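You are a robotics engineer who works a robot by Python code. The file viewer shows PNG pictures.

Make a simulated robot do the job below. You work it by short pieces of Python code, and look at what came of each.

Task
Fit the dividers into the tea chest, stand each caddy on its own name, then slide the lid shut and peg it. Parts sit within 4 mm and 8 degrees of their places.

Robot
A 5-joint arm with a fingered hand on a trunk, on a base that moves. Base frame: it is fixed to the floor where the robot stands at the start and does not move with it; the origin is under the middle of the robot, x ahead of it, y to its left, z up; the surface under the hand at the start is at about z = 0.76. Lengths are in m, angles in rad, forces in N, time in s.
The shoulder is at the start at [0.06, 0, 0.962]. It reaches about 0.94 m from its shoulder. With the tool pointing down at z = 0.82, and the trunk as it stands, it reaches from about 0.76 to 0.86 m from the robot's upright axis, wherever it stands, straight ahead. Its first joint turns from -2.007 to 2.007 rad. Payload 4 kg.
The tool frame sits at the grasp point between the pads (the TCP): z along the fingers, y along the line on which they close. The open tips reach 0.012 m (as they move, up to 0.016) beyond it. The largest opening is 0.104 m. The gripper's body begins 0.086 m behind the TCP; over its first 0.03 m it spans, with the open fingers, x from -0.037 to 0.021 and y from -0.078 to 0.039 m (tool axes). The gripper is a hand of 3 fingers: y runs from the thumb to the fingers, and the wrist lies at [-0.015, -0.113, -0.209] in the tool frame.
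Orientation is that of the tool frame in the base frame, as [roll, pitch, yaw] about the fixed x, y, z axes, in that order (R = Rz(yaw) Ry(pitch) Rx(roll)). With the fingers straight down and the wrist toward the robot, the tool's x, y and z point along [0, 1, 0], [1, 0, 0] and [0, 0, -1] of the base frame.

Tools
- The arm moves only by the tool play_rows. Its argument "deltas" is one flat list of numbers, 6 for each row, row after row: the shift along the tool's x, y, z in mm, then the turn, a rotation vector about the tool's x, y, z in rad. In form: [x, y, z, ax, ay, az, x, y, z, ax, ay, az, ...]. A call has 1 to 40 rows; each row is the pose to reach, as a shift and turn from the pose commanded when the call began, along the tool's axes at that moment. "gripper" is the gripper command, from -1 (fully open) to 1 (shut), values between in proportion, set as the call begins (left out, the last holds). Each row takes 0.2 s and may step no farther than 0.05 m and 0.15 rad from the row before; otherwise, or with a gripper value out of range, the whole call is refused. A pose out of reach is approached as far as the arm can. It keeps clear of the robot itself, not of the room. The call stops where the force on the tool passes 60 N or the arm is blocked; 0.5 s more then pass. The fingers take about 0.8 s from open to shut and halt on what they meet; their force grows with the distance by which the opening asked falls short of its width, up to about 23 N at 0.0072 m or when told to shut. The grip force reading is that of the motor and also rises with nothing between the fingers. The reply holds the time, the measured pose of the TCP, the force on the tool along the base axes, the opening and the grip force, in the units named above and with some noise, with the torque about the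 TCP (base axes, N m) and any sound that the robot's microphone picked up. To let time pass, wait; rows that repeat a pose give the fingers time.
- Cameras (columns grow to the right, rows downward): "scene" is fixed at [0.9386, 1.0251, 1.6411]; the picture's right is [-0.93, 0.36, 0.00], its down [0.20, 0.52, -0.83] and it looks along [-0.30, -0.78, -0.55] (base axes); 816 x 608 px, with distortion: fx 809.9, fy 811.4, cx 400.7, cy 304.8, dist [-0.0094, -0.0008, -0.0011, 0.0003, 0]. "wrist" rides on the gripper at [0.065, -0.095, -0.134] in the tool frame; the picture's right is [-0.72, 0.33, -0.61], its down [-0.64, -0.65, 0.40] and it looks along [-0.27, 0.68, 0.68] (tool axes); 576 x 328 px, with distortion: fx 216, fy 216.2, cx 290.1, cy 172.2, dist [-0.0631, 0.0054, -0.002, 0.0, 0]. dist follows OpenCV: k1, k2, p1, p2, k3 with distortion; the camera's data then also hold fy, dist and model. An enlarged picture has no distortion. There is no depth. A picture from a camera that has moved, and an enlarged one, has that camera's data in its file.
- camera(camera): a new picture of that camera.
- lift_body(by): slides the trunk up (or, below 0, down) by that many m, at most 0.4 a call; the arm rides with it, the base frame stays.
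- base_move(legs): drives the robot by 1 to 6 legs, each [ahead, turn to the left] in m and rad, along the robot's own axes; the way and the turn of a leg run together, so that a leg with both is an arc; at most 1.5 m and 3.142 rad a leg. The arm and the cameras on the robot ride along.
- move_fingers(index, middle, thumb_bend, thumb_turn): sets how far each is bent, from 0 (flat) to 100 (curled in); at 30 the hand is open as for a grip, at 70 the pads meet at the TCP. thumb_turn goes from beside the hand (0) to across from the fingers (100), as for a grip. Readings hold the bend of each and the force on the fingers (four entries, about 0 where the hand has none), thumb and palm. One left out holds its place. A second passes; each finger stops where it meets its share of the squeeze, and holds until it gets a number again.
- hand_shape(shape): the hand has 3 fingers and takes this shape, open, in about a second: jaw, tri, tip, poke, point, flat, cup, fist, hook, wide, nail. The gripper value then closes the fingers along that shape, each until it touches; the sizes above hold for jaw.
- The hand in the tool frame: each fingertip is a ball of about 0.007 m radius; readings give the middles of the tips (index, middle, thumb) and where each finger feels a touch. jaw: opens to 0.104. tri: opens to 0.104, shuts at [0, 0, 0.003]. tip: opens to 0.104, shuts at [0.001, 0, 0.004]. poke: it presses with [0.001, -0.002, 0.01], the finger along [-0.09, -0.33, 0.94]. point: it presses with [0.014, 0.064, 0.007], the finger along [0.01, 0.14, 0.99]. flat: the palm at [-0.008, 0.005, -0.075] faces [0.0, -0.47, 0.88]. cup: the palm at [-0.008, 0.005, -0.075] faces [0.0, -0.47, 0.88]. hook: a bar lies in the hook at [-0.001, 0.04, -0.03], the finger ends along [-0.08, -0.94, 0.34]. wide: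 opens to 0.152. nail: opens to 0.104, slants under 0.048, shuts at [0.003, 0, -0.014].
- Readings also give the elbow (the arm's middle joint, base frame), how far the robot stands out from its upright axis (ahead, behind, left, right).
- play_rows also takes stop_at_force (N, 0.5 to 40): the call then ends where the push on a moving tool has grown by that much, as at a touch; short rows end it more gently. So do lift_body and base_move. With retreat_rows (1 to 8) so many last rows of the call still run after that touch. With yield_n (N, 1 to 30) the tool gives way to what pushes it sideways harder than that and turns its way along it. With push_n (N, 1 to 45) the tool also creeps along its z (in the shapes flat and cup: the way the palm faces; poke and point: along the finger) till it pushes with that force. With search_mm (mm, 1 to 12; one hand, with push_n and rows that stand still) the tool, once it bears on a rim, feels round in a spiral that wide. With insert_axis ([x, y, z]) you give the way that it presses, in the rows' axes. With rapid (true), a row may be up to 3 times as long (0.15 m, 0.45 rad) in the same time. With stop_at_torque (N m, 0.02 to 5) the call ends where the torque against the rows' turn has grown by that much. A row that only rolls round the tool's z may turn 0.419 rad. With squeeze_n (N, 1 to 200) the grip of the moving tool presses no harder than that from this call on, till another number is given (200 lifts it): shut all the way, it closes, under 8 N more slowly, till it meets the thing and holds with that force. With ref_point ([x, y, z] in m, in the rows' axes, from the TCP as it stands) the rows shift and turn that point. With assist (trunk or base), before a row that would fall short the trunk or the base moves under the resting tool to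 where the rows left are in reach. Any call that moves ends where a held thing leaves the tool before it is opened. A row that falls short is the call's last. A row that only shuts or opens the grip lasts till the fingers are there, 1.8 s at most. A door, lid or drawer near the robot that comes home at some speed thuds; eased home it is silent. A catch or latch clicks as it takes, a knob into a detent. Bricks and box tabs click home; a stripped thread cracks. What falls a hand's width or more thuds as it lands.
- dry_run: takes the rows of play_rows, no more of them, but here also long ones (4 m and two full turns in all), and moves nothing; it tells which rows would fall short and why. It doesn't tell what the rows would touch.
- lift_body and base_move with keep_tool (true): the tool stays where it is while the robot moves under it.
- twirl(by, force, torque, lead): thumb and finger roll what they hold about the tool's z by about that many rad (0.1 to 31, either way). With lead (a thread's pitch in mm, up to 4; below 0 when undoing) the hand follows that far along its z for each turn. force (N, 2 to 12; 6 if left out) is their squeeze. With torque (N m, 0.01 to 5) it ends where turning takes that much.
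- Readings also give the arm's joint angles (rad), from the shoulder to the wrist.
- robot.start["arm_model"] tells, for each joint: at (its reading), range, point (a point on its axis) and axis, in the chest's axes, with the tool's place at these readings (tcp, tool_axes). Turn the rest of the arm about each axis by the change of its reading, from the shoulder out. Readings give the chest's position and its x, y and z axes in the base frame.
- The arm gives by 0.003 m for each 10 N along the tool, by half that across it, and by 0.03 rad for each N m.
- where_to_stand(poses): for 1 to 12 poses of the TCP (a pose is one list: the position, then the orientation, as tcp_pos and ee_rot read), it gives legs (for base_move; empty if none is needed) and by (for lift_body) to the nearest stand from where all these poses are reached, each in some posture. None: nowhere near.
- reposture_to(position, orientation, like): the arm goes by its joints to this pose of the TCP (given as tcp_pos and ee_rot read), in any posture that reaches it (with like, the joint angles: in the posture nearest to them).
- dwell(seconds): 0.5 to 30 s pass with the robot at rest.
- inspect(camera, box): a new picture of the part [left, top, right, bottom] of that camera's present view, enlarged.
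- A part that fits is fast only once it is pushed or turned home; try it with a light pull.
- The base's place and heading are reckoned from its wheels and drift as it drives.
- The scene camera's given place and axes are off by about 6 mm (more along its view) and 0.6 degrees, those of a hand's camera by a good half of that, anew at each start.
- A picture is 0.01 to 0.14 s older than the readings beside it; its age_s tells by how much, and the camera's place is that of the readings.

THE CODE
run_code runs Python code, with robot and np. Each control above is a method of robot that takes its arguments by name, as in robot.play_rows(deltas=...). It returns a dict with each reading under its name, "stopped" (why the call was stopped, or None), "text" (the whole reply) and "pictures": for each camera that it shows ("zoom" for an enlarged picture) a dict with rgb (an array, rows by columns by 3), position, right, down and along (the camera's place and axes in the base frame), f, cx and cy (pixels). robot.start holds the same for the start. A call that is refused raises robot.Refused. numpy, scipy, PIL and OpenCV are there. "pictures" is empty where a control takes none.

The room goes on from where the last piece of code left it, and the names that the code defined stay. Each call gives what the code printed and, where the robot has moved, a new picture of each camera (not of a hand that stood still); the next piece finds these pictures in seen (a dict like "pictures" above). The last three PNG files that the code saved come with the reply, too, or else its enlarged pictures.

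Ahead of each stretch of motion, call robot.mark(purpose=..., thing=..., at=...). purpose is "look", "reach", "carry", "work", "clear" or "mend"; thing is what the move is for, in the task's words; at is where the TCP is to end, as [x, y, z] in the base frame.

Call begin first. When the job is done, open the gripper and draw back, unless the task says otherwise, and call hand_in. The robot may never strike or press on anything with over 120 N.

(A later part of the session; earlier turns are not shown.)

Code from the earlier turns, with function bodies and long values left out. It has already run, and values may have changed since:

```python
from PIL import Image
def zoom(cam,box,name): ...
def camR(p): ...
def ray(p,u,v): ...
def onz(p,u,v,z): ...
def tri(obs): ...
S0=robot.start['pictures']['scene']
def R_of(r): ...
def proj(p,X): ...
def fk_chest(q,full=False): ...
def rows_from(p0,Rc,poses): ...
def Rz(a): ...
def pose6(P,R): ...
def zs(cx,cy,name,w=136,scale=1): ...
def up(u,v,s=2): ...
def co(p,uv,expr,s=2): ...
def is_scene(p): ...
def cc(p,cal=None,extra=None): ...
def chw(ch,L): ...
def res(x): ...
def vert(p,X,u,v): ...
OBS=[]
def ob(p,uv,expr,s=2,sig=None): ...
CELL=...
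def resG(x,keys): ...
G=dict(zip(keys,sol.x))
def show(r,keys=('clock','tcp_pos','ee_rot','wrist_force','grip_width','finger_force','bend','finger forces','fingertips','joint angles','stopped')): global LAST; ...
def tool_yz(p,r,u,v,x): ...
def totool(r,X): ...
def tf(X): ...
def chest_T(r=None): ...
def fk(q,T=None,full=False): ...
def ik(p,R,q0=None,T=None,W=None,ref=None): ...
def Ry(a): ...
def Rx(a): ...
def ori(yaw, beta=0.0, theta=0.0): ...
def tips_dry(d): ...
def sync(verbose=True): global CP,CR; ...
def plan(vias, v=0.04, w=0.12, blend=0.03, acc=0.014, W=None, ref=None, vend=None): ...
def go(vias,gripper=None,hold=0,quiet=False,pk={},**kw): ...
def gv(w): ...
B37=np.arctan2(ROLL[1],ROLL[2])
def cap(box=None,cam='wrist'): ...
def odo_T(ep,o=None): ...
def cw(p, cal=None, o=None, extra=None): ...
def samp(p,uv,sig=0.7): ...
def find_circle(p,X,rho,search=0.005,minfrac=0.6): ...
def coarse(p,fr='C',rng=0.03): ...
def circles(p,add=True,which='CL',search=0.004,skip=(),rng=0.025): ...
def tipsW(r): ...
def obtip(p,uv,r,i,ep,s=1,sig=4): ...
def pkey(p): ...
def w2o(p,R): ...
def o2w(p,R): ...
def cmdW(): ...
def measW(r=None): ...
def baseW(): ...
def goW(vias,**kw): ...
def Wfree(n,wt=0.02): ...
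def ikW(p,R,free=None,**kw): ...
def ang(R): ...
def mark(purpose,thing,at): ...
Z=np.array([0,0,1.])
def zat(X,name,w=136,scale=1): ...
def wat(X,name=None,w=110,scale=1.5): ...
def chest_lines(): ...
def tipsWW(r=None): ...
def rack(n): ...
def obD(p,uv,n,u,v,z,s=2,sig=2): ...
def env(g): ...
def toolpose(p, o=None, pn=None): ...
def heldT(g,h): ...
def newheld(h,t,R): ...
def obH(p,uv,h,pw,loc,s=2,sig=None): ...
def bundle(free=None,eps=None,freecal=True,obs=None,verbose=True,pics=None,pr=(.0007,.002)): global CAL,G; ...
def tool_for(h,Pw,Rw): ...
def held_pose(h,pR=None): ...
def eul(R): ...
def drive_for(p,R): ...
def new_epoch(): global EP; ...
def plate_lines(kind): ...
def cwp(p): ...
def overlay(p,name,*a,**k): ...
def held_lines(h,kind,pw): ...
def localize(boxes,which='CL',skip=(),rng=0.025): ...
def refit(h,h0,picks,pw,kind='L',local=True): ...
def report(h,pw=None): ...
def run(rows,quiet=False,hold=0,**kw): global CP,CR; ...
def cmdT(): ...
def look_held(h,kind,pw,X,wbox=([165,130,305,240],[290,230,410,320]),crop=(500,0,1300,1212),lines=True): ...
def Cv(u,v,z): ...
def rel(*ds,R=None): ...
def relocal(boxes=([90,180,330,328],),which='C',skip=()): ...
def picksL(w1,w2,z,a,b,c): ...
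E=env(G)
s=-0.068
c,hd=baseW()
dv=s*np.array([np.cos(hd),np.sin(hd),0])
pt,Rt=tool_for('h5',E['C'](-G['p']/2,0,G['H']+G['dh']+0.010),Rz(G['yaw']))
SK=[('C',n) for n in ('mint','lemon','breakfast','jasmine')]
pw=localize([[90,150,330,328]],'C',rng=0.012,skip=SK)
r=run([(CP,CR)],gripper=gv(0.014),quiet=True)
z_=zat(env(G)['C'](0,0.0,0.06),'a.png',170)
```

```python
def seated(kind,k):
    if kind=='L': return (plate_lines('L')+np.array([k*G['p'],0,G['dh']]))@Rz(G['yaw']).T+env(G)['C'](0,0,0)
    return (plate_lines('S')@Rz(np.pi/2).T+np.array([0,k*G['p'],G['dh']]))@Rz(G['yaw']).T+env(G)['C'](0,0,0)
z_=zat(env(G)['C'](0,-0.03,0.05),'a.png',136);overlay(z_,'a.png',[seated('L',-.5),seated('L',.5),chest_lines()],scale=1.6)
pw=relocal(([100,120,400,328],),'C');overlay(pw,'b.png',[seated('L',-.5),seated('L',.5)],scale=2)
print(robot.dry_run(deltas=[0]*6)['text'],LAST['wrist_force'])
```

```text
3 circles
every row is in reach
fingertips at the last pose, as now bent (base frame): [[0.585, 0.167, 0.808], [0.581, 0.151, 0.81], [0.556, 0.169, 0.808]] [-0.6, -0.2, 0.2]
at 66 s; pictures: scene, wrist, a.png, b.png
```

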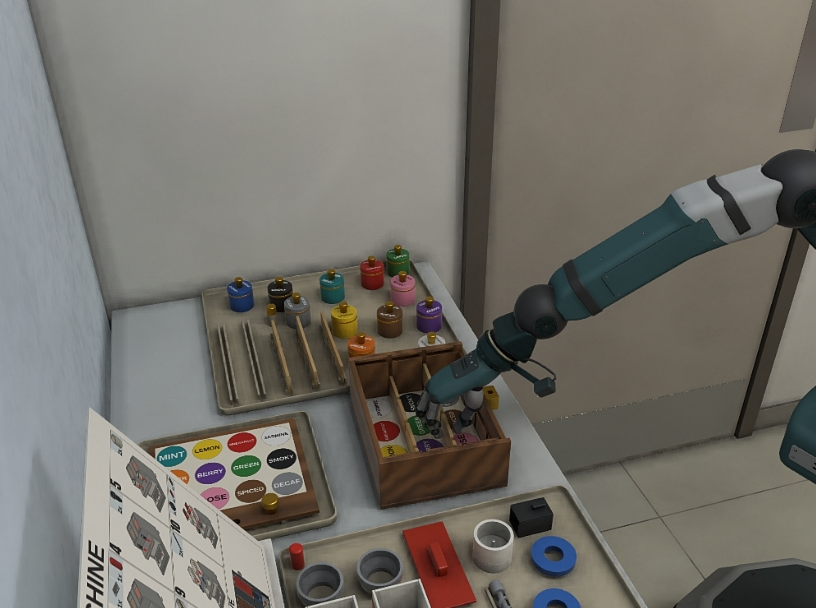

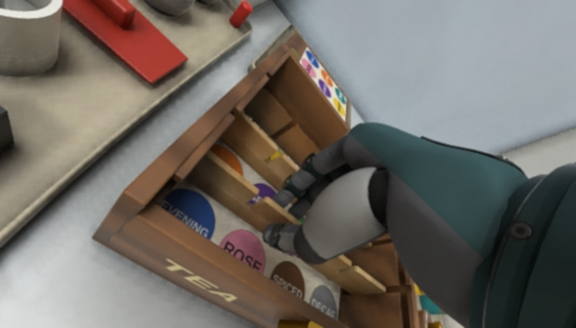

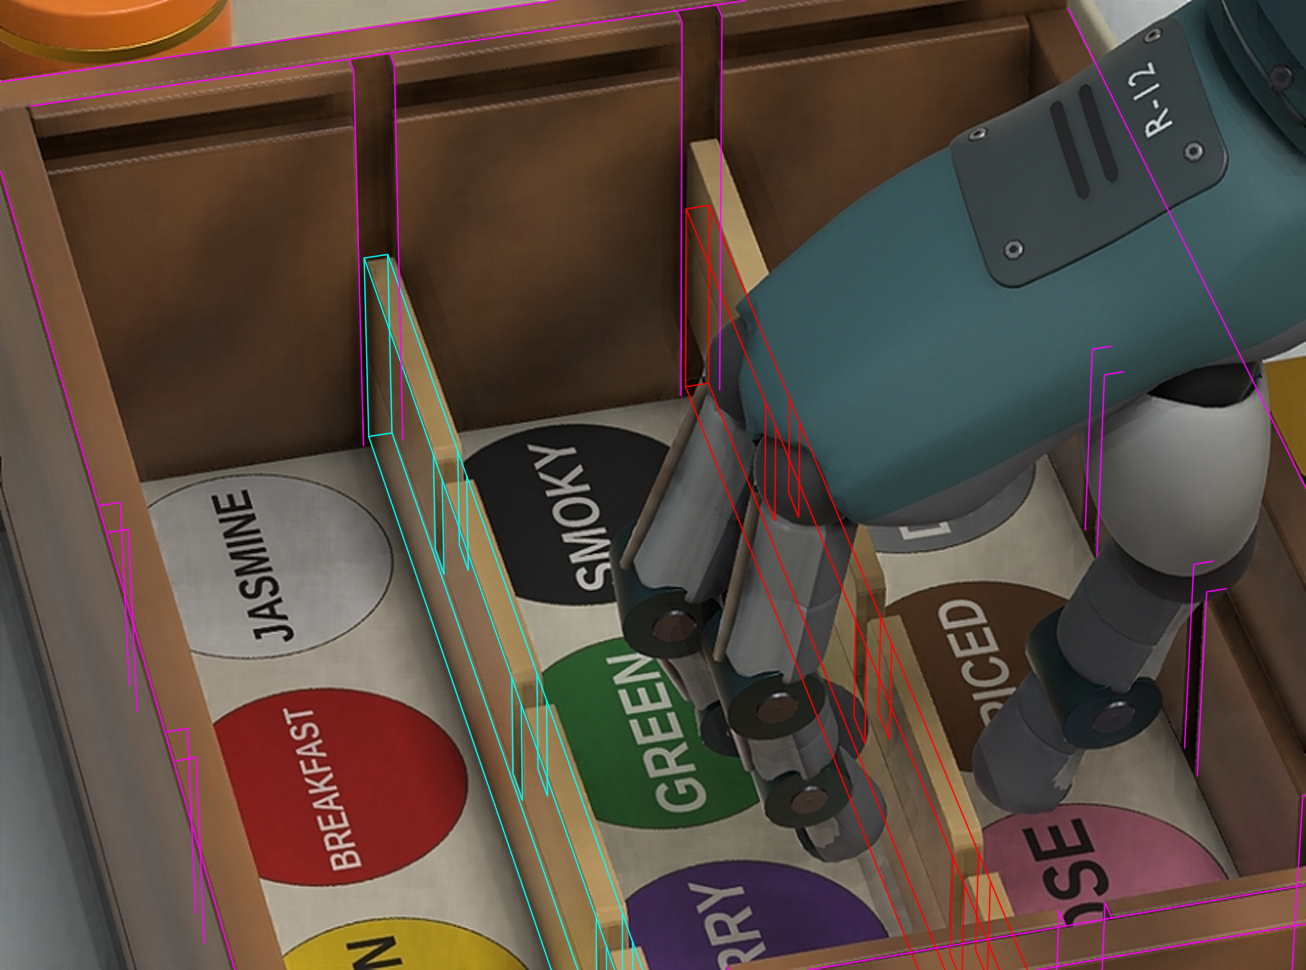

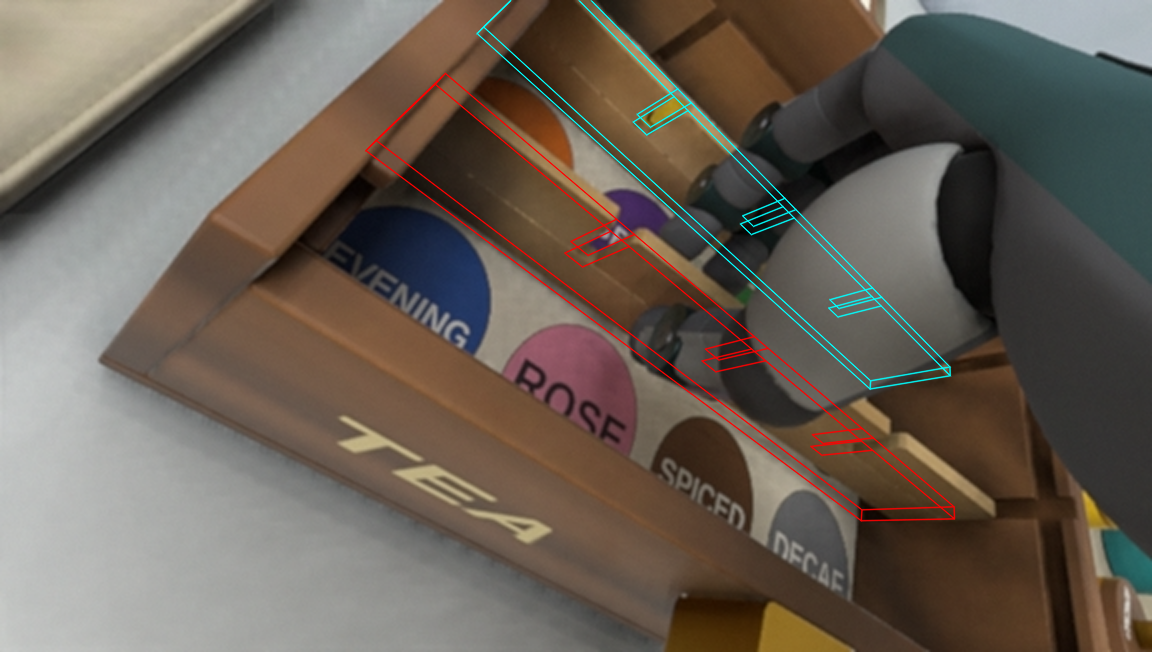

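```python
E=env(G);pp_=E['C'](-G['p']/2,-0.030,0.042)
q,_,Rr=ikW(pp_,ori(G['yaw'],np.radians(-2)),free=Cv(1,0,0));print(ang(Rr))
mark('mend','long divider',pp_-0.009*Z)
r=goW([(pp_,Rr)],pk=dict(acc=0.008,v=0.02),gripper=gv(0.016))
r=run([(CP,CR)],gripper=1,quiet=True);print(r['fingertips'],r['wrist_force'])
r=goW(rel(Cv(0,0,-0.014)),pk=dict(v=0.003,acc=0.003),stop_at_force=10)
z_=zat(env(G)['C'](0,-0.03,0.05),'a.png',136);overlay(z_,'a.png',[seated('L',-.5),seated('L',.5),chest_lines()],scale=1.3)
pw=cap([100,120,400,328]);overlay(pw,'b.png',[seated('L',-.5)],scale=2)
```

```text
[ -8.1175  -1.9984 -13.4782]
clock: 67.5; wrist_force: [0.4, -0.1, -0.3]; grip_width: 0.0169; finger_force: 0.1; stopped: None
   at [0.5512 0.1303 0.8155] [ -8.1843  -2.0966 -13.4072]
clock: 68.9; stopped: None
[[0.0093, 0.0066, 0.0034], [-0.0097, 0.0076, 0.0049], [0.0013, -0.0068, 0.0012]] [2.8, -3.1, -0.5]
clock: 70.2; wrist_force: [1.2, -3.6, 4.2]; grip_width: 0.0011; finger_force: 22.9; stopped: None
   at [0.5518 0.1295 0.8039] [ -8.3561  -2.4404 -13.5218]
at 70 s; pictures: scene, wrist, a.png, b.png
```

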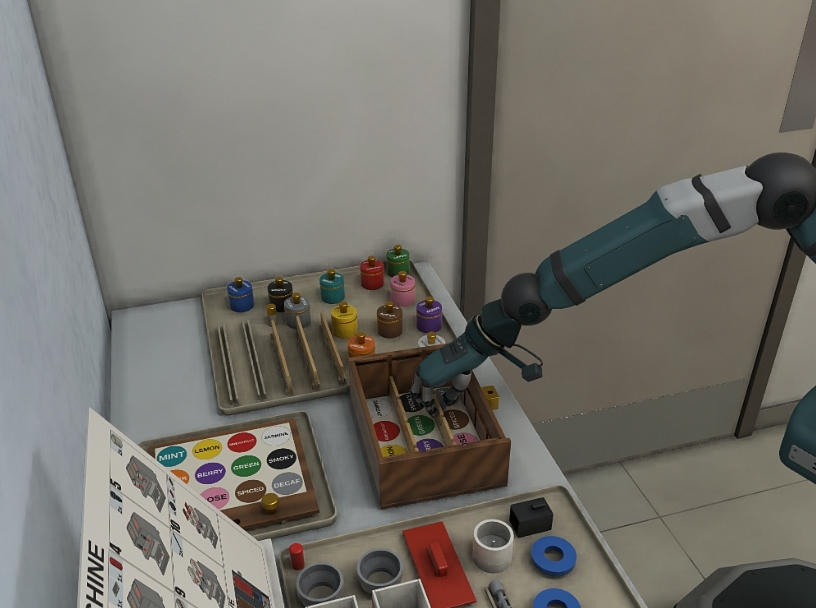

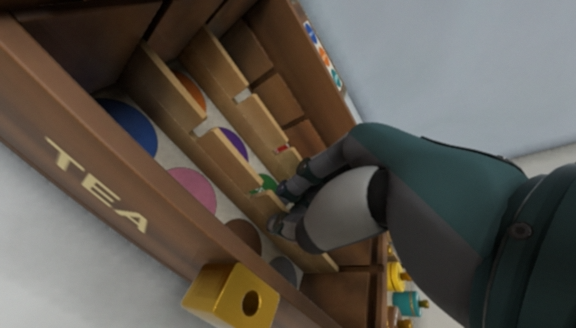

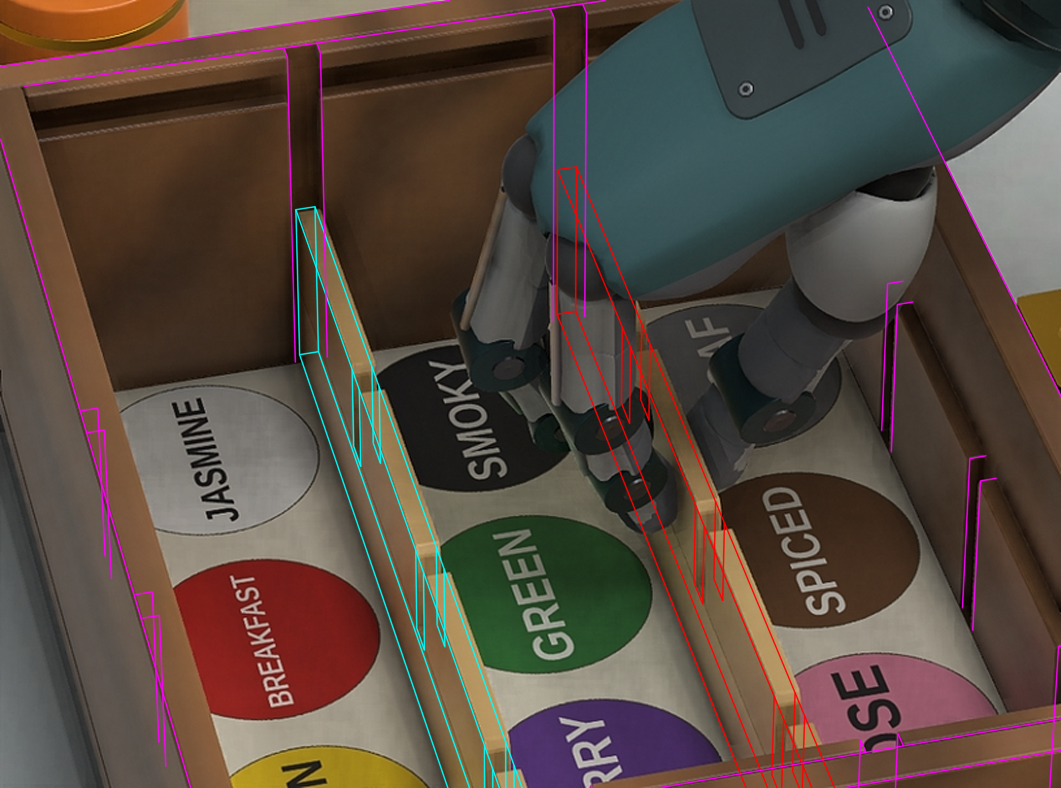

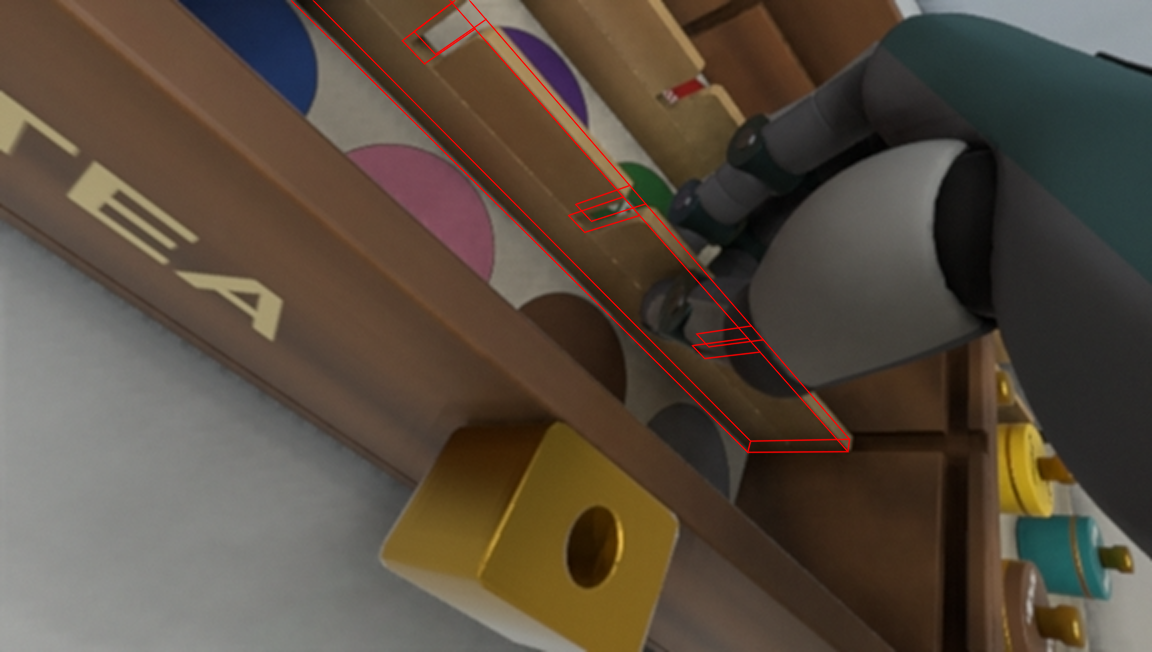

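```python
mark('clear','long divider',(0.50,0.203,0.95))
r=run([(CP,CR)],gripper=gv(0.014),quiet=True)
r=goW(rel(0.085*Z)+[((0.50,0.203,0.95),ori(G['dyaw'],B37))],quiet=True,pk=dict(blend=0.02))
mark('reach','short divider',(0.59,-0.09,0.95))
r=robot.base_move(legs=[[0.303,0]]);show(r,('clock','tcp_pos','robot x, y, heading','stopped'))
new_epoch();sync(False)
pw=localize([[130,0,370,140]],'L',rng=0.02);print(baseW(),measW()[0])
c,hd=baseW();tg=np.array([0.088,0.122]);h1=np.radians(-5)
d=tg-c[:2];M=np.array([[np.sin(h1)-np.sin(hd),np.cos(h1)],[-np.cos(h1)+np.cos(hd),np.sin(h1)]]);print(np.linalg.solve(M,d),h1-hd)
```

```text
clock: 72.0; stopped: None
clock: 74.7; stopped: None
clock: 76.8; tcp_pos: [0.5839, -0.1116, 0.9498]; robot x, y, heading: [-0.0049, 0.1841, -1.322]; stopped: None

Traceback (most recent call last):
  File "code45", line 8, in <module>
    pw=localize([[130,0,370,140]],'L',rng=0.02);print(baseW(),measW()[0])
  File "code30", line 20, in localize
    bundle(free=[],eps=[EP],freecal=False,obs=[o for o in OBS if o[0].get('ep')==EP and not is_scene(o[0])],pics=sorted({pkey(o[0]) for o in OBS if o[0].get('ep')==EP and not is_scene(o[0])}));return p
    ~~~~~~^^^^^^^^^^^^^^^^^^^^^^^^^^^^^^^^^^^^^^^^^^^^^^^^^^^^^^^^^^^^^^^^^^^^^^^^^^^^^^^^^^^^^^^^^^^^^^^^^^^^^^^^^^^^^^^^^^^^^^^^^^^^^^^^^^^^^^^^^^^^^^^^^^^^^^^^^^^^^^^^^^^^^^^^^^^^^^^^^^^^^^
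  File "code27", line 50, in bundle
    sol=least_squares(f,x0,x_scale=0.001,loss='soft_l1',max_nfev=25)
  File "code27", line 43, in f
    r=[((out-UV)/SG).ravel()]
         ~~~^~~
ValueError: operands could not be broadcast together with shapes (0,2) (0,)
at 77 s; pictures: scene, wrist, 243_zoom.png
```

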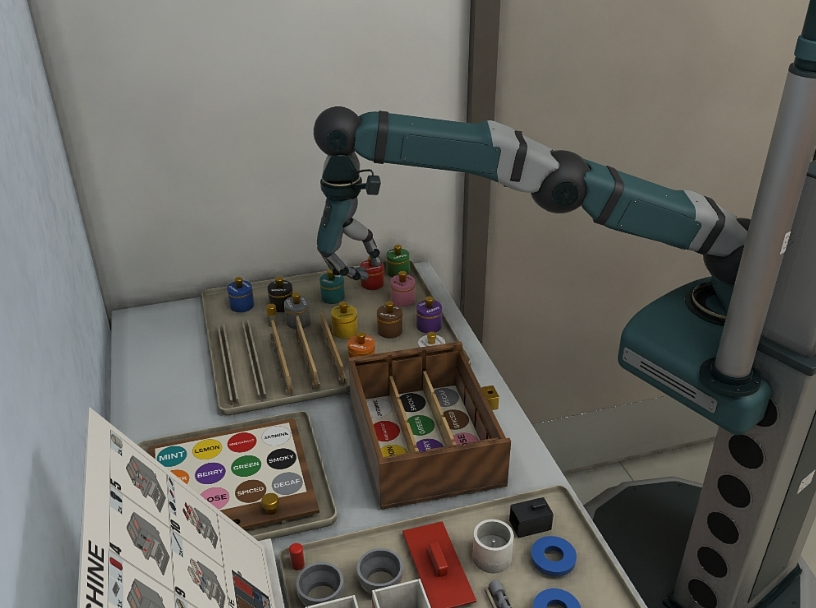

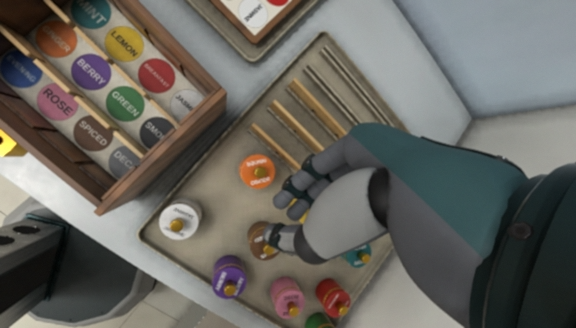

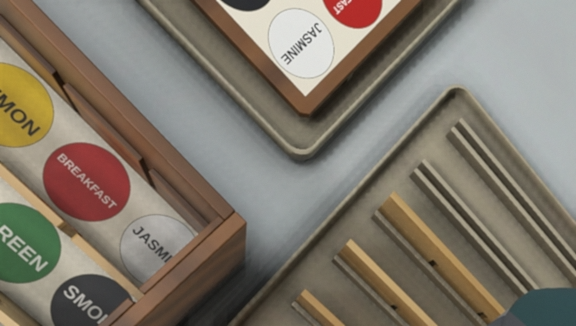

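```python
pw=localize([[0,0,230,190]],'C',rng=0.02);print(baseW(),measW()[0])
c,hd=baseW();tg=np.array([0.088,0.122]);h1=np.radians(-5)
d=tg-c[:2];M=np.array([[np.sin(h1)-np.sin(hd),np.cos(h1)],[-np.cos(h1)+np.cos(hd),np.sin(h1)]]);print(np.linalg.solve(M,d),h1-hd)
wk=cap([140,170,400,328]);NAMES=list(CELL)
overlay(wk,'a.png',pts=[(G[n+'x'],G[n+'y'],G['kz']) for n in NAMES],scale=2.5)
wcn=cap([400,0,576,150]);Image.fromarray(wcn['rgb']).save('b.png')
zcn=zs(100,250,'c.png',300)
```

```text
Cmin 1.6,-4.2 r23.8; Clem 1.7,-4.1 r24.1; Cbre 1.8,-4.1 r23.8; Cjas 1.8,-3.9 r22.8; Cgin 1.6,-4.2 r23.9; Cber 1.6,-4.1 r23.8; Cgre 1.7,-4.1 r23.8; Csmo 1.7,-4.0 r23.7; Ceve 1.5,-4.3 r23.8; Cros 1.7,-4.1 r24.2; Cspi 1.6,-4.1 r23.8; Cdec 1.1,-3.0 r22.9

 {8: array([-0.0104, -0.0009,  0.0517])}
rms 0.6586477854918225 [('C(-1*p,-1.5*p,0)', array([3.1, 0.4]))]
(array([-0.014 ,  0.1837,  0.9608]), np.float64(-1.271159899404414)) [ 0.588  -0.0817  0.9498]
[0.0844 0.0288] 1.1838934368046976
Traceback (most recent call last):
  File "code46", line 8, in <module>
    zcn=zs(100,250,'c.png',300)
  File "code6", line 4, in zs
    p=robot.inspect(camera='scene',box=[int(cx-w/2),int(cy-h/2),int(cx+w/2),int(cy+h/2)])['pictures']['zoom']
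      ~~~~~~~~~~~~~^^^^^^^^^^^^^^^^^^^^^^^^^^^^^^^^^^^^^^^^^^^^^^^^^^^^^^^^^^^^^^^^^^^^^^
Refused: -50 is not a number from 0 to 816
at 77 s; pictures: a.png, b.png
```

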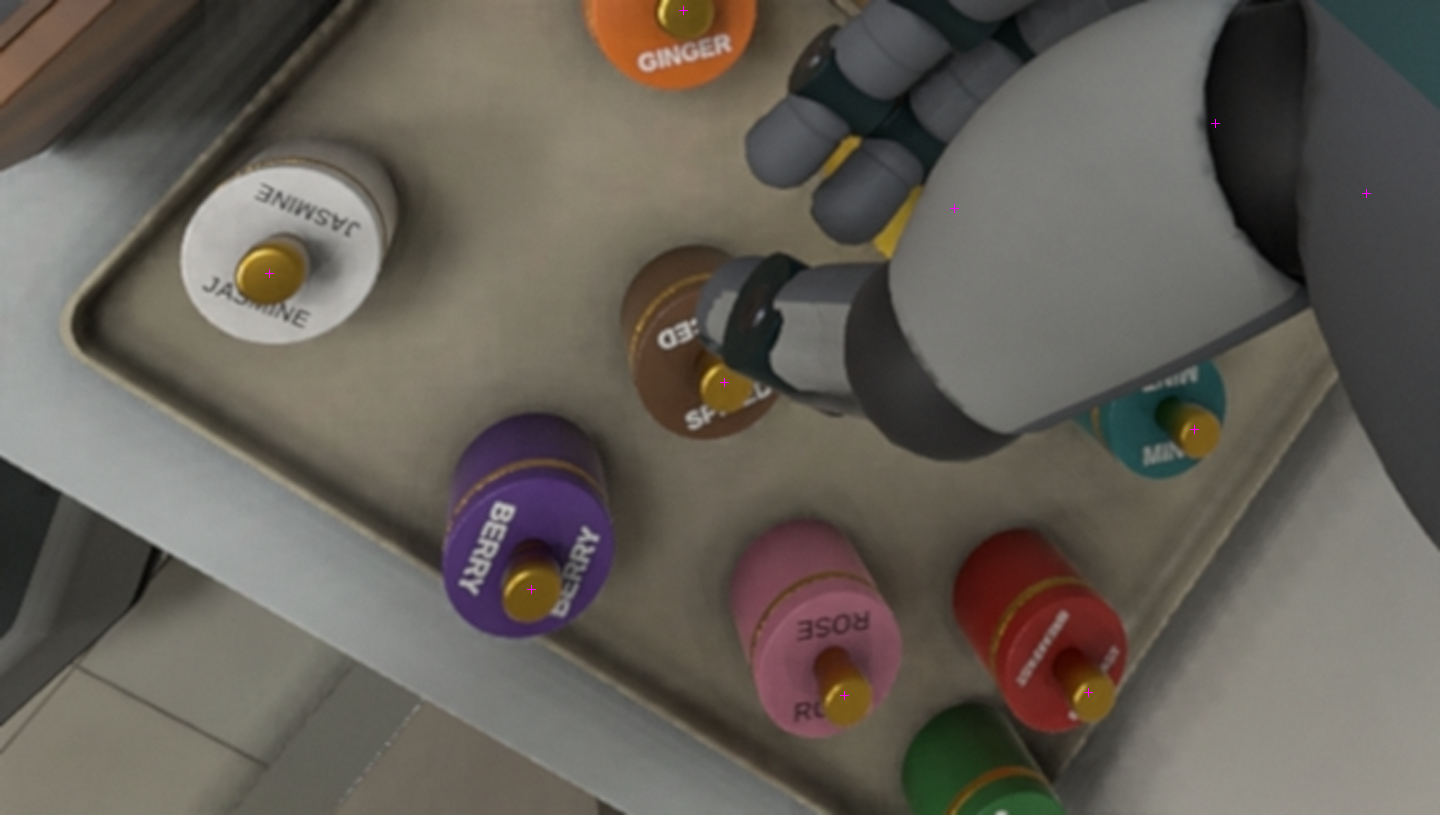

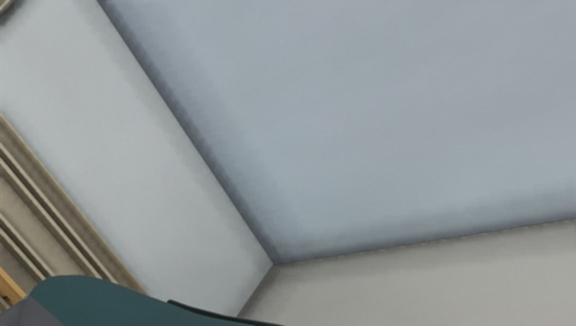

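```python
OBS[:]=[o for o in OBS if not (o[0] is pw and o[3]=='C(-1*p,-1.5*p,0)')]
for n,uv in dict(jasmine=(268,274),berry=(531,594),rose=(847,702),breakfast=(1092,698),mint=(1197,434),spiced=(725,387)).items(): ob(wk,uv,f'({n}x,{n}y,kz)',2.5,1.0)
def hline(p,uvs):
    out=[]
    for uv in uvs: o,d=ray(cwp(p),*uv);out.append(d[:2]/np.linalg.norm(d[:2]))
    return o[:2],np.mean(out,0),out
o1,d1,_1=hline(wcn,[(400,248),(560,221)]);o2,d2,_2=hline(S0,[(50,95),(85,228)])
t=np.linalg.solve(np.array([d1,-d2]).T,o2-o1);print('corner',tf(np.r_[o1+t[0]*d1,0]),_1,_2)
print('door foot',tf(onz(cwp(wk),*up(265,766,2.5),0)),tf(onz(cwp(wk),*up(350,662,2.5),0)))
r=robot.base_move(legs=[[0.0844*1.184,1.184],[0.027,0]],keep_tool=True);show(r,('clock','tcp_pos','ee_rot','robot x, y, heading','stands out','stopped'));print(r['text'].split('\n')[-1])
new_epoch();sync(False)
pw=localize([[0,0,260,220]],'C',rng=0.045);print(baseW(),tf(baseW()[0]),measW()[0],ang(measW()[1]))
```

```text
corner [ 1.0582 -0.3376  0.    ] [array([ 0.7136, -0.7006]), array([ 0.7161, -0.698 ])] [array([ 0.053 , -0.9986]), array([ 0.0516, -0.9987])]
door foot [-0.1867 -0.3347  0.    ] [-0.064  -0.3337  0.    ]
clock: 87.5; tcp_pos: [0.596, -0.0829, 0.9492]; ee_rot: [-2.502, 0.001, 1.498]; robot x, y, heading: [0.09, 0.1188, -0.077]; stands out: [0.604, 0.286, 0.326, 0.326]; stopped: None
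chest axes: [[0.9969, -0.0791, -0.0005], [0.0791, 0.9969, -0.0001], [0.0005, 0.0001, 1.0]]
Cmin -6.3,35.4 r23.9; Clem -2.9,35.0 r24.1; Cbre 0.6,34.5 r23.8; Cber -3.4,31.7 r23.8; Cgre -0.0,31.2 r23.8; Csmo 3.4,30.9 r23.6; Ceve -4.0,29.8 r24.8; Cros -3.8,28.3 r24.3; Cspi -0.5,27.9 r23.8

 {9: array([-0.0083,  0.0014, -0.006 ])}
rms 1.6133395930793717 [('C(-1*p,1.5*p,0)', array([-2.3,  6.3]))]
(array([0.0851, 0.1205, 0.9611]), np.float64(-0.08519117736334543)) [0.0736 0.1278 0.9611] [ 0.5865 -0.0845  0.9492] [-4.5153 36.646  -0.0573]
at 88 s; pictures: scene, wrist, 256_zoom.png
```

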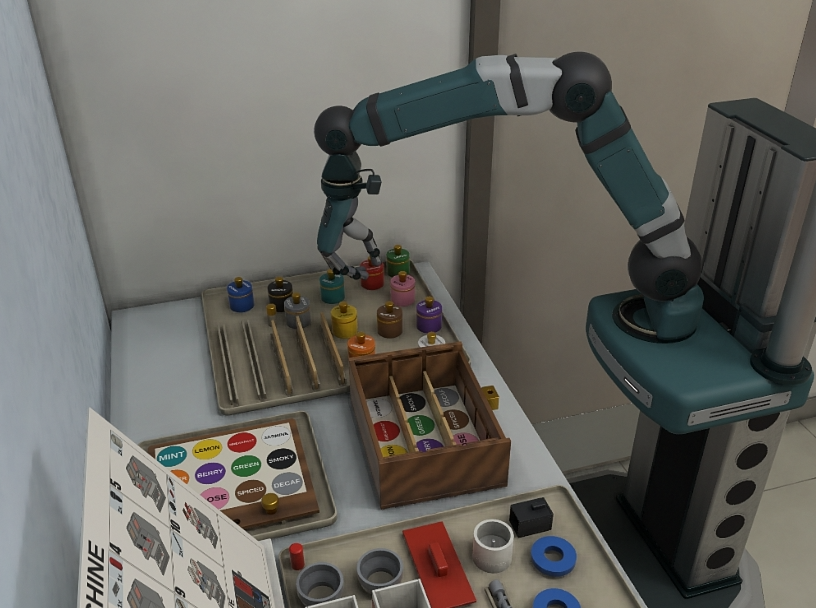

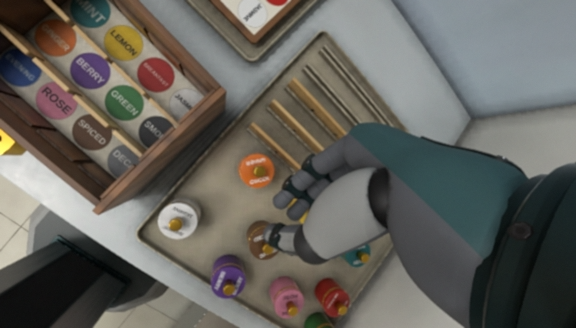

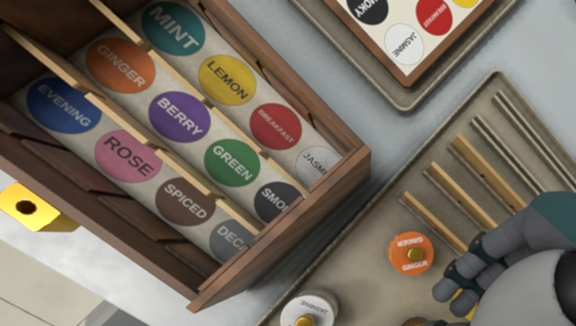

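```python
OBS[:]=[o for o in OBS if not (o[0] is pw and o[3]=='C(-1*p,1.5*p,0)')]
print(circles(cap([130,0,330,70]),which='L',rng=0.01))
bundle(verbose='cx cy yaw zf p A B dz dh td S1x S1y S2x S2y S3x S3y dyaw kz lz'.split());E=env(G);sync(False)
nD=Rz(G['dyaw'])@np.array([1.,0,0])
ph=E['D'](G['S1x'],G['S1y'],0,0.075)-0.02*nD
mark('reach','short divider',ph)
r=robot.hand_shape(shape='nail');show(r,('clock','bend','fingertips'))
r=goW([(ph,ori(G['dyaw'],B37))],gripper=gv(0.014),hold=1);print(r['fingertips'],r['bend'],r['joint angles'])
z_=zat(ph+0.02*Z,'a.png',100,1.3);w_=wat(ph,'b.png',130)
```

```text
Lbre 1.0,-0.2 r22.2; Ljas 0.7,-0.1 r21.6
cx 0.5838, cy 0.1558, yaw -0.1392, zf 0.7721, p 0.0568, A 0.0831, B 0.1117, lz 0.7791, dz 0.8045, dh 0.0393, dyaw -0.0853, kz 0.8275, S1x 0.7440, S1y -0.1173, S2x 0.6982, S2y -0.1133, S3x 0.6526, S3y -0.1092, td 0.0045
{'s': array([-0.0051,  0.0041, -0.002 ,  0.0062, -0.0091,  0.0089]), 'w': array([ 0.0011,  0.0005,  0.0023,  0.0033,  0.0015, -0.0017])} {8: array([-0.0097, -0.001 ,  0.0512]), 9: array([-0.0076,  0.0023, -0.0076])}
rms 0.6008755816465312 [('(mintx,minty,kz)', array([2.6, 0.6])), ('Hd("h2",140230679554304,-td/2,lenL/2-ch,0)', array([ 0. , -4.2])), ('Hd("h4",140230679714048,0,p+sw/2+ch,0)', array([ 2.9, -0.4]))]
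clock: 88.4; bend: [31.0, 92.0, 30.0, 97.0]; fingertips: [[0.0, 0.0587, 0.0028], [-0.0098, -0.004, -0.0448], [0.0, -0.0576, 0.0017]]
clock: 90.4; wrist_force: [0.8, 0.2, 0.7]; grip_width: 0.0151; finger_force: 0.0; stopped: None
   at [ 0.7246 -0.1152  0.8794] [-4.891  37.1043  0.    ]
[[0.003, 0.0142, -0.0138], [-0.0086, -0.0026, -0.0474], [0.004, -0.0143, -0.0148]] [73.0, 93.0, 50.0, 100.0] [0.298, 0.998, 0.0, 0.677, 0.0, 1.468, -0.3]
at 90 s; pictures: scene, wrist, a.png, b.png
```

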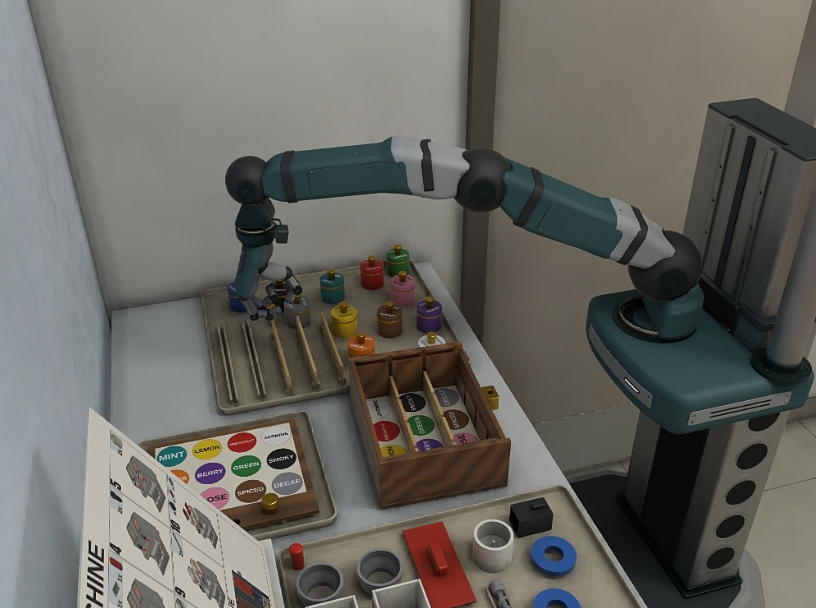

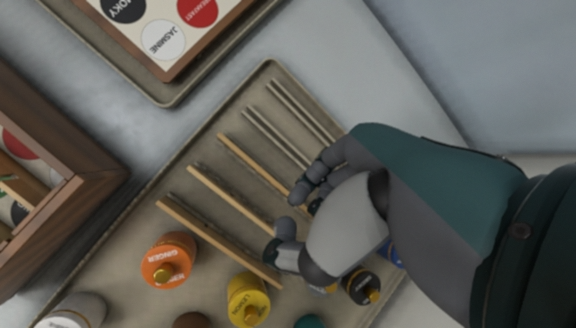

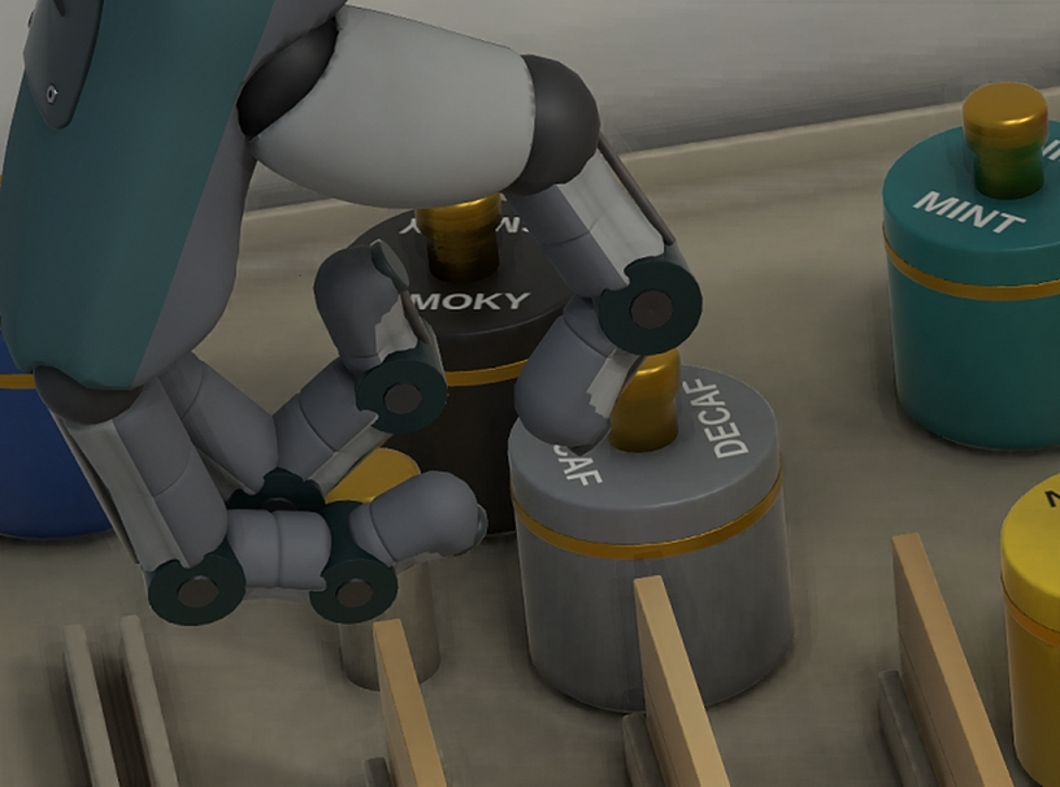

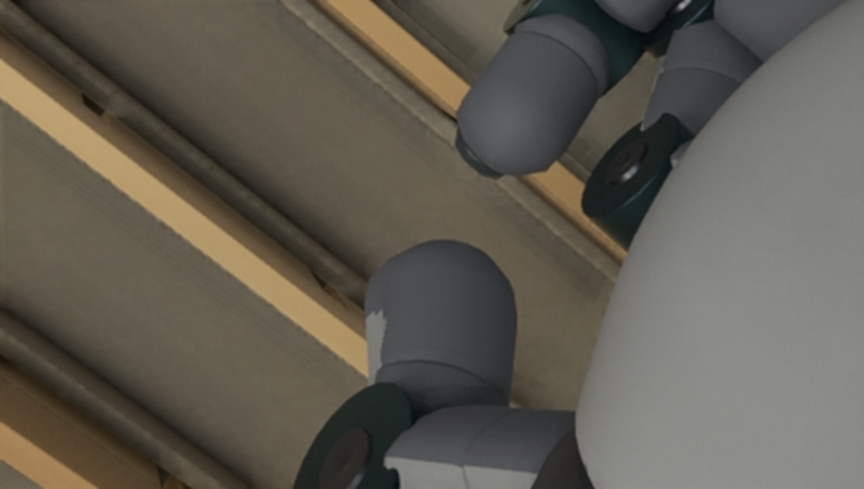

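```python
mark('look','the pinch for the short dividers',ph)
r=run([(CP,CR)],gripper=gv(0.021),quiet=True);print(r['fingertips'])
r=robot.move_fingers(thumb_bend=78);show(r,('clock','bend','fingertips','finger forces'))
r=robot.dwell(seconds=0.7);show(r,('clock','bend','fingertips','finger forces'))
z_=zat(ph+0.02*Z,'a.png',100,1.3);w_=wat(ph,'b.png',130)
```

```text
clock: 90.9; stopped: None
[[0.0021, 0.0178, -0.0138], [-0.0084, -0.0042, -0.0472], [0.0033, -0.0184, -0.0149]]
clock: 92.2; bend: [70.0, 93.0, 77.0, 100.0]; fingertips: [[0.0015, 0.0206, -0.0119], [-0.0084, -0.0042, -0.0472], [-0.0002, 0.0099, -0.0094]]; finger forces: [0.0, 0.0, 0.0, 0.0, 0.1, 0.0]
clock: 92.9; bend: [71.0, 93.0, 80.0, 100.0]; fingertips: [[0.0013, 0.0213, -0.0124], [-0.0084, -0.0042, -0.0472], [-0.0001, 0.0087, -0.0062]]; finger forces: [0.0, 0.0, 0.0, 0.0, 0.0, 0.1]
at 93 s; pictures: scene, wrist, a.png, b.png
```

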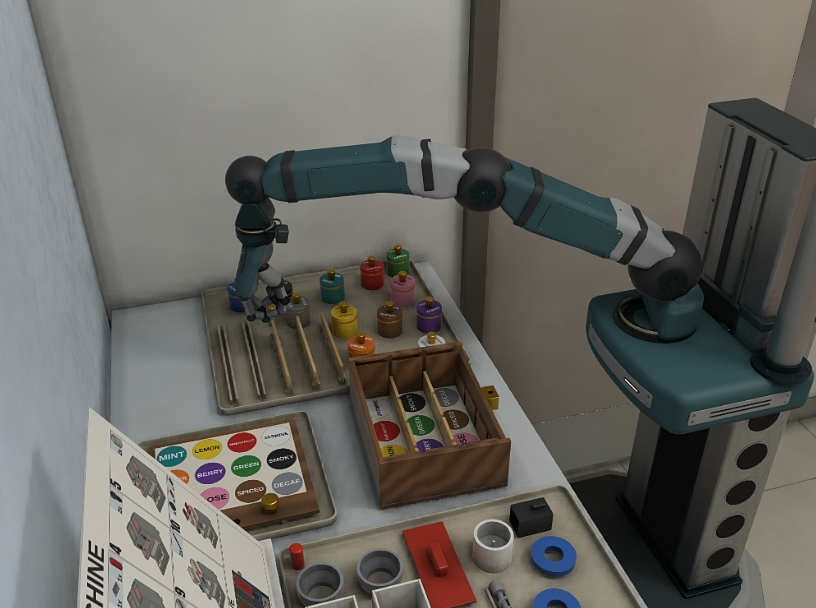

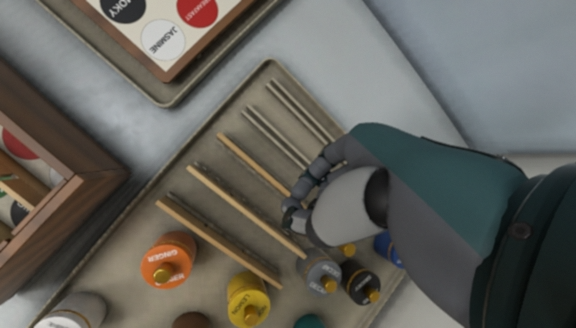

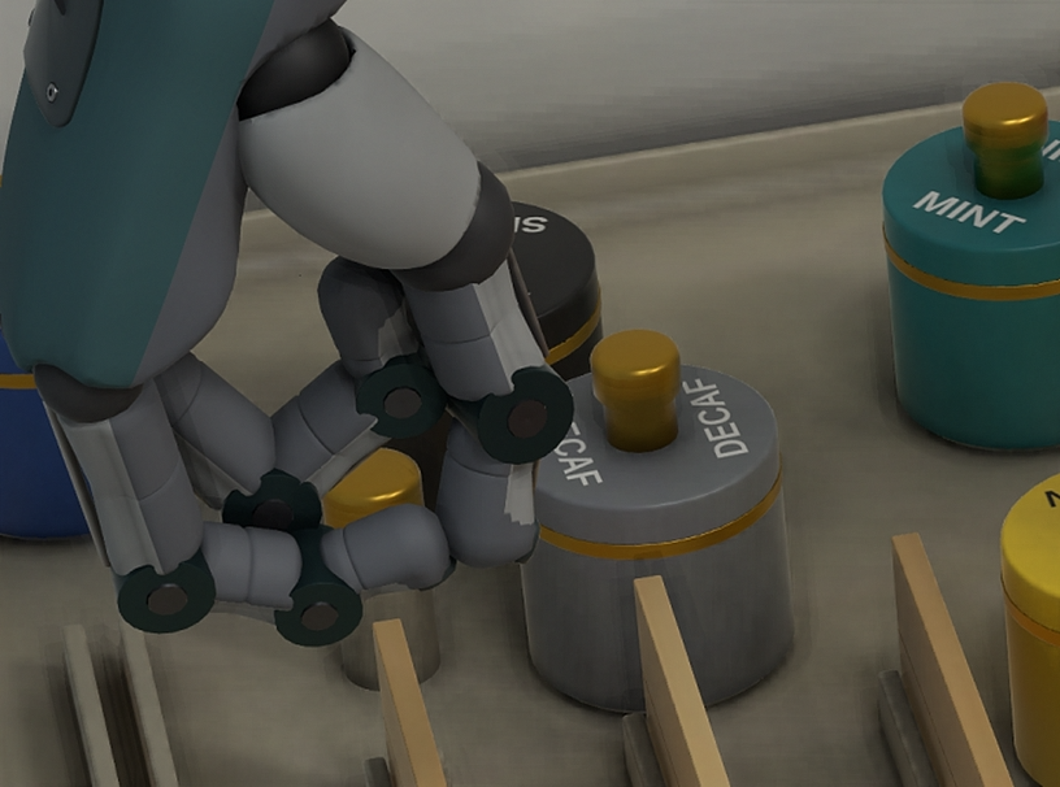

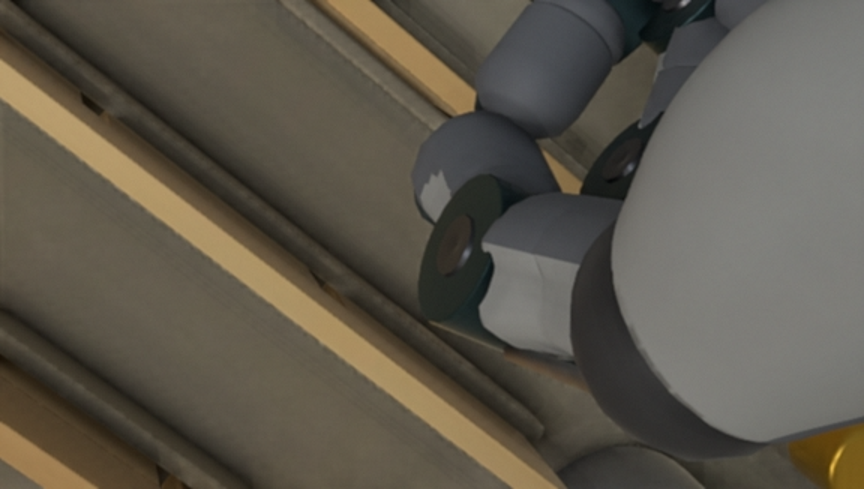

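```python
NV=np.array([0,np.cos(B37),-np.sin(B37)]);DV=np.array([0,np.sin(B37),np.cos(B37)]);XV=np.array([1.,0,0])
def nd(t): t=np.array(t)*1000;return np.round([t@XV,t@NV,t@DV],1)
for n,uv,x in [('DIP',(319,616),0.012),('PIP',(166,599),0.016),('tIP',(526,418),0.010),('mDIP',(403,402),0.0)]:
    o,d=ray(cwp(z_),*up(*uv,1.3));p,R=measW();o=R.T@(o-p);d=R.T@d;print(n,nd(o+d*(x-o[0])/d[0]))
print([nd(t) for t in LAST['fingertips']])
def short_pick(name,n_mid,beta=32,d_top=-0.010):
    E=env(G);top=E['D'](G[name+'x'],G[name+'y'],0,0);ref=0.001*XV+n_mid*NV+d_top*DV
    R=ori(G['dyaw'],np.radians(beta));q,p,R=ikW(top-R@ref,R,free=nD,ref=ref);return p,R
p1,R1=short_pick('S1',0.004);print(p1,ang(R1))
mark('reach','short divider',p1)
r=goW([(p1+0.035*Z,R1)],gripper=gv(0.0095),quiet=True,hold=1);print([nd(t) for t in r['fingertips']])
r=robot.move_fingers(thumb_bend=62);show(r,('clock','bend'));print([nd(t) for t in r['fingertips']])
r=goW([(p1,R1)],pk=dict(v=0.008,acc=0.005),stop_at_force=3);print([nd(t) for t in r['fingertips']],r['finger forces'])
z_=zat(p1+0.01*Z,'a.png',100,1.3);w_=wat(p1,'b.png',130)
```

```text
DIP [12.  38.   6.1]
PIP [16.  61.7 -4.5]
tIP [ 10.    1.6 -23.3]
mDIP [  0.   19.7 -23.7]
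[array([ 1.3, 24.5,  2.9]), array([ -8.4,  25.1, -40.2]), array([-0.1, 10.7,  0.3])]
[ 0.7408 -0.1183  0.7942] [-4.887  32.0002 -1.5168]
clock: 94.4; stopped: None
[array([ 3.1, 18.2, -3.2]), array([ -8.4,  25.1, -40.2]), array([  1.8,  -1.1, -19.3])]
clock: 95.7; bend: [74.0, 93.0, 47.0, 100.0]
[array([ 2.8, 17.4, -3.4]), array([ -8.4,  25.1, -40.2]), array([ -3.4, -12.5,  -8. ])]
clock: 97.6; wrist_force: [-0.4, -0.7, 0.2]; grip_width: 0.0191; finger_force: 0.1; stopped: None
   at [ 0.7406 -0.1196  0.7937] [-4.9483 32.005  -1.547 ]
[array([ 2.8, 17.4, -3.4]), array([ -8.4,  25.1, -40.2]), array([ -4.9, -14.1,  -8.7])] [0.1, 0.1, 0.0, 0.0, 0.0, 0.0]
at 98 s; pictures: scene, wrist, a.png, b.png
```

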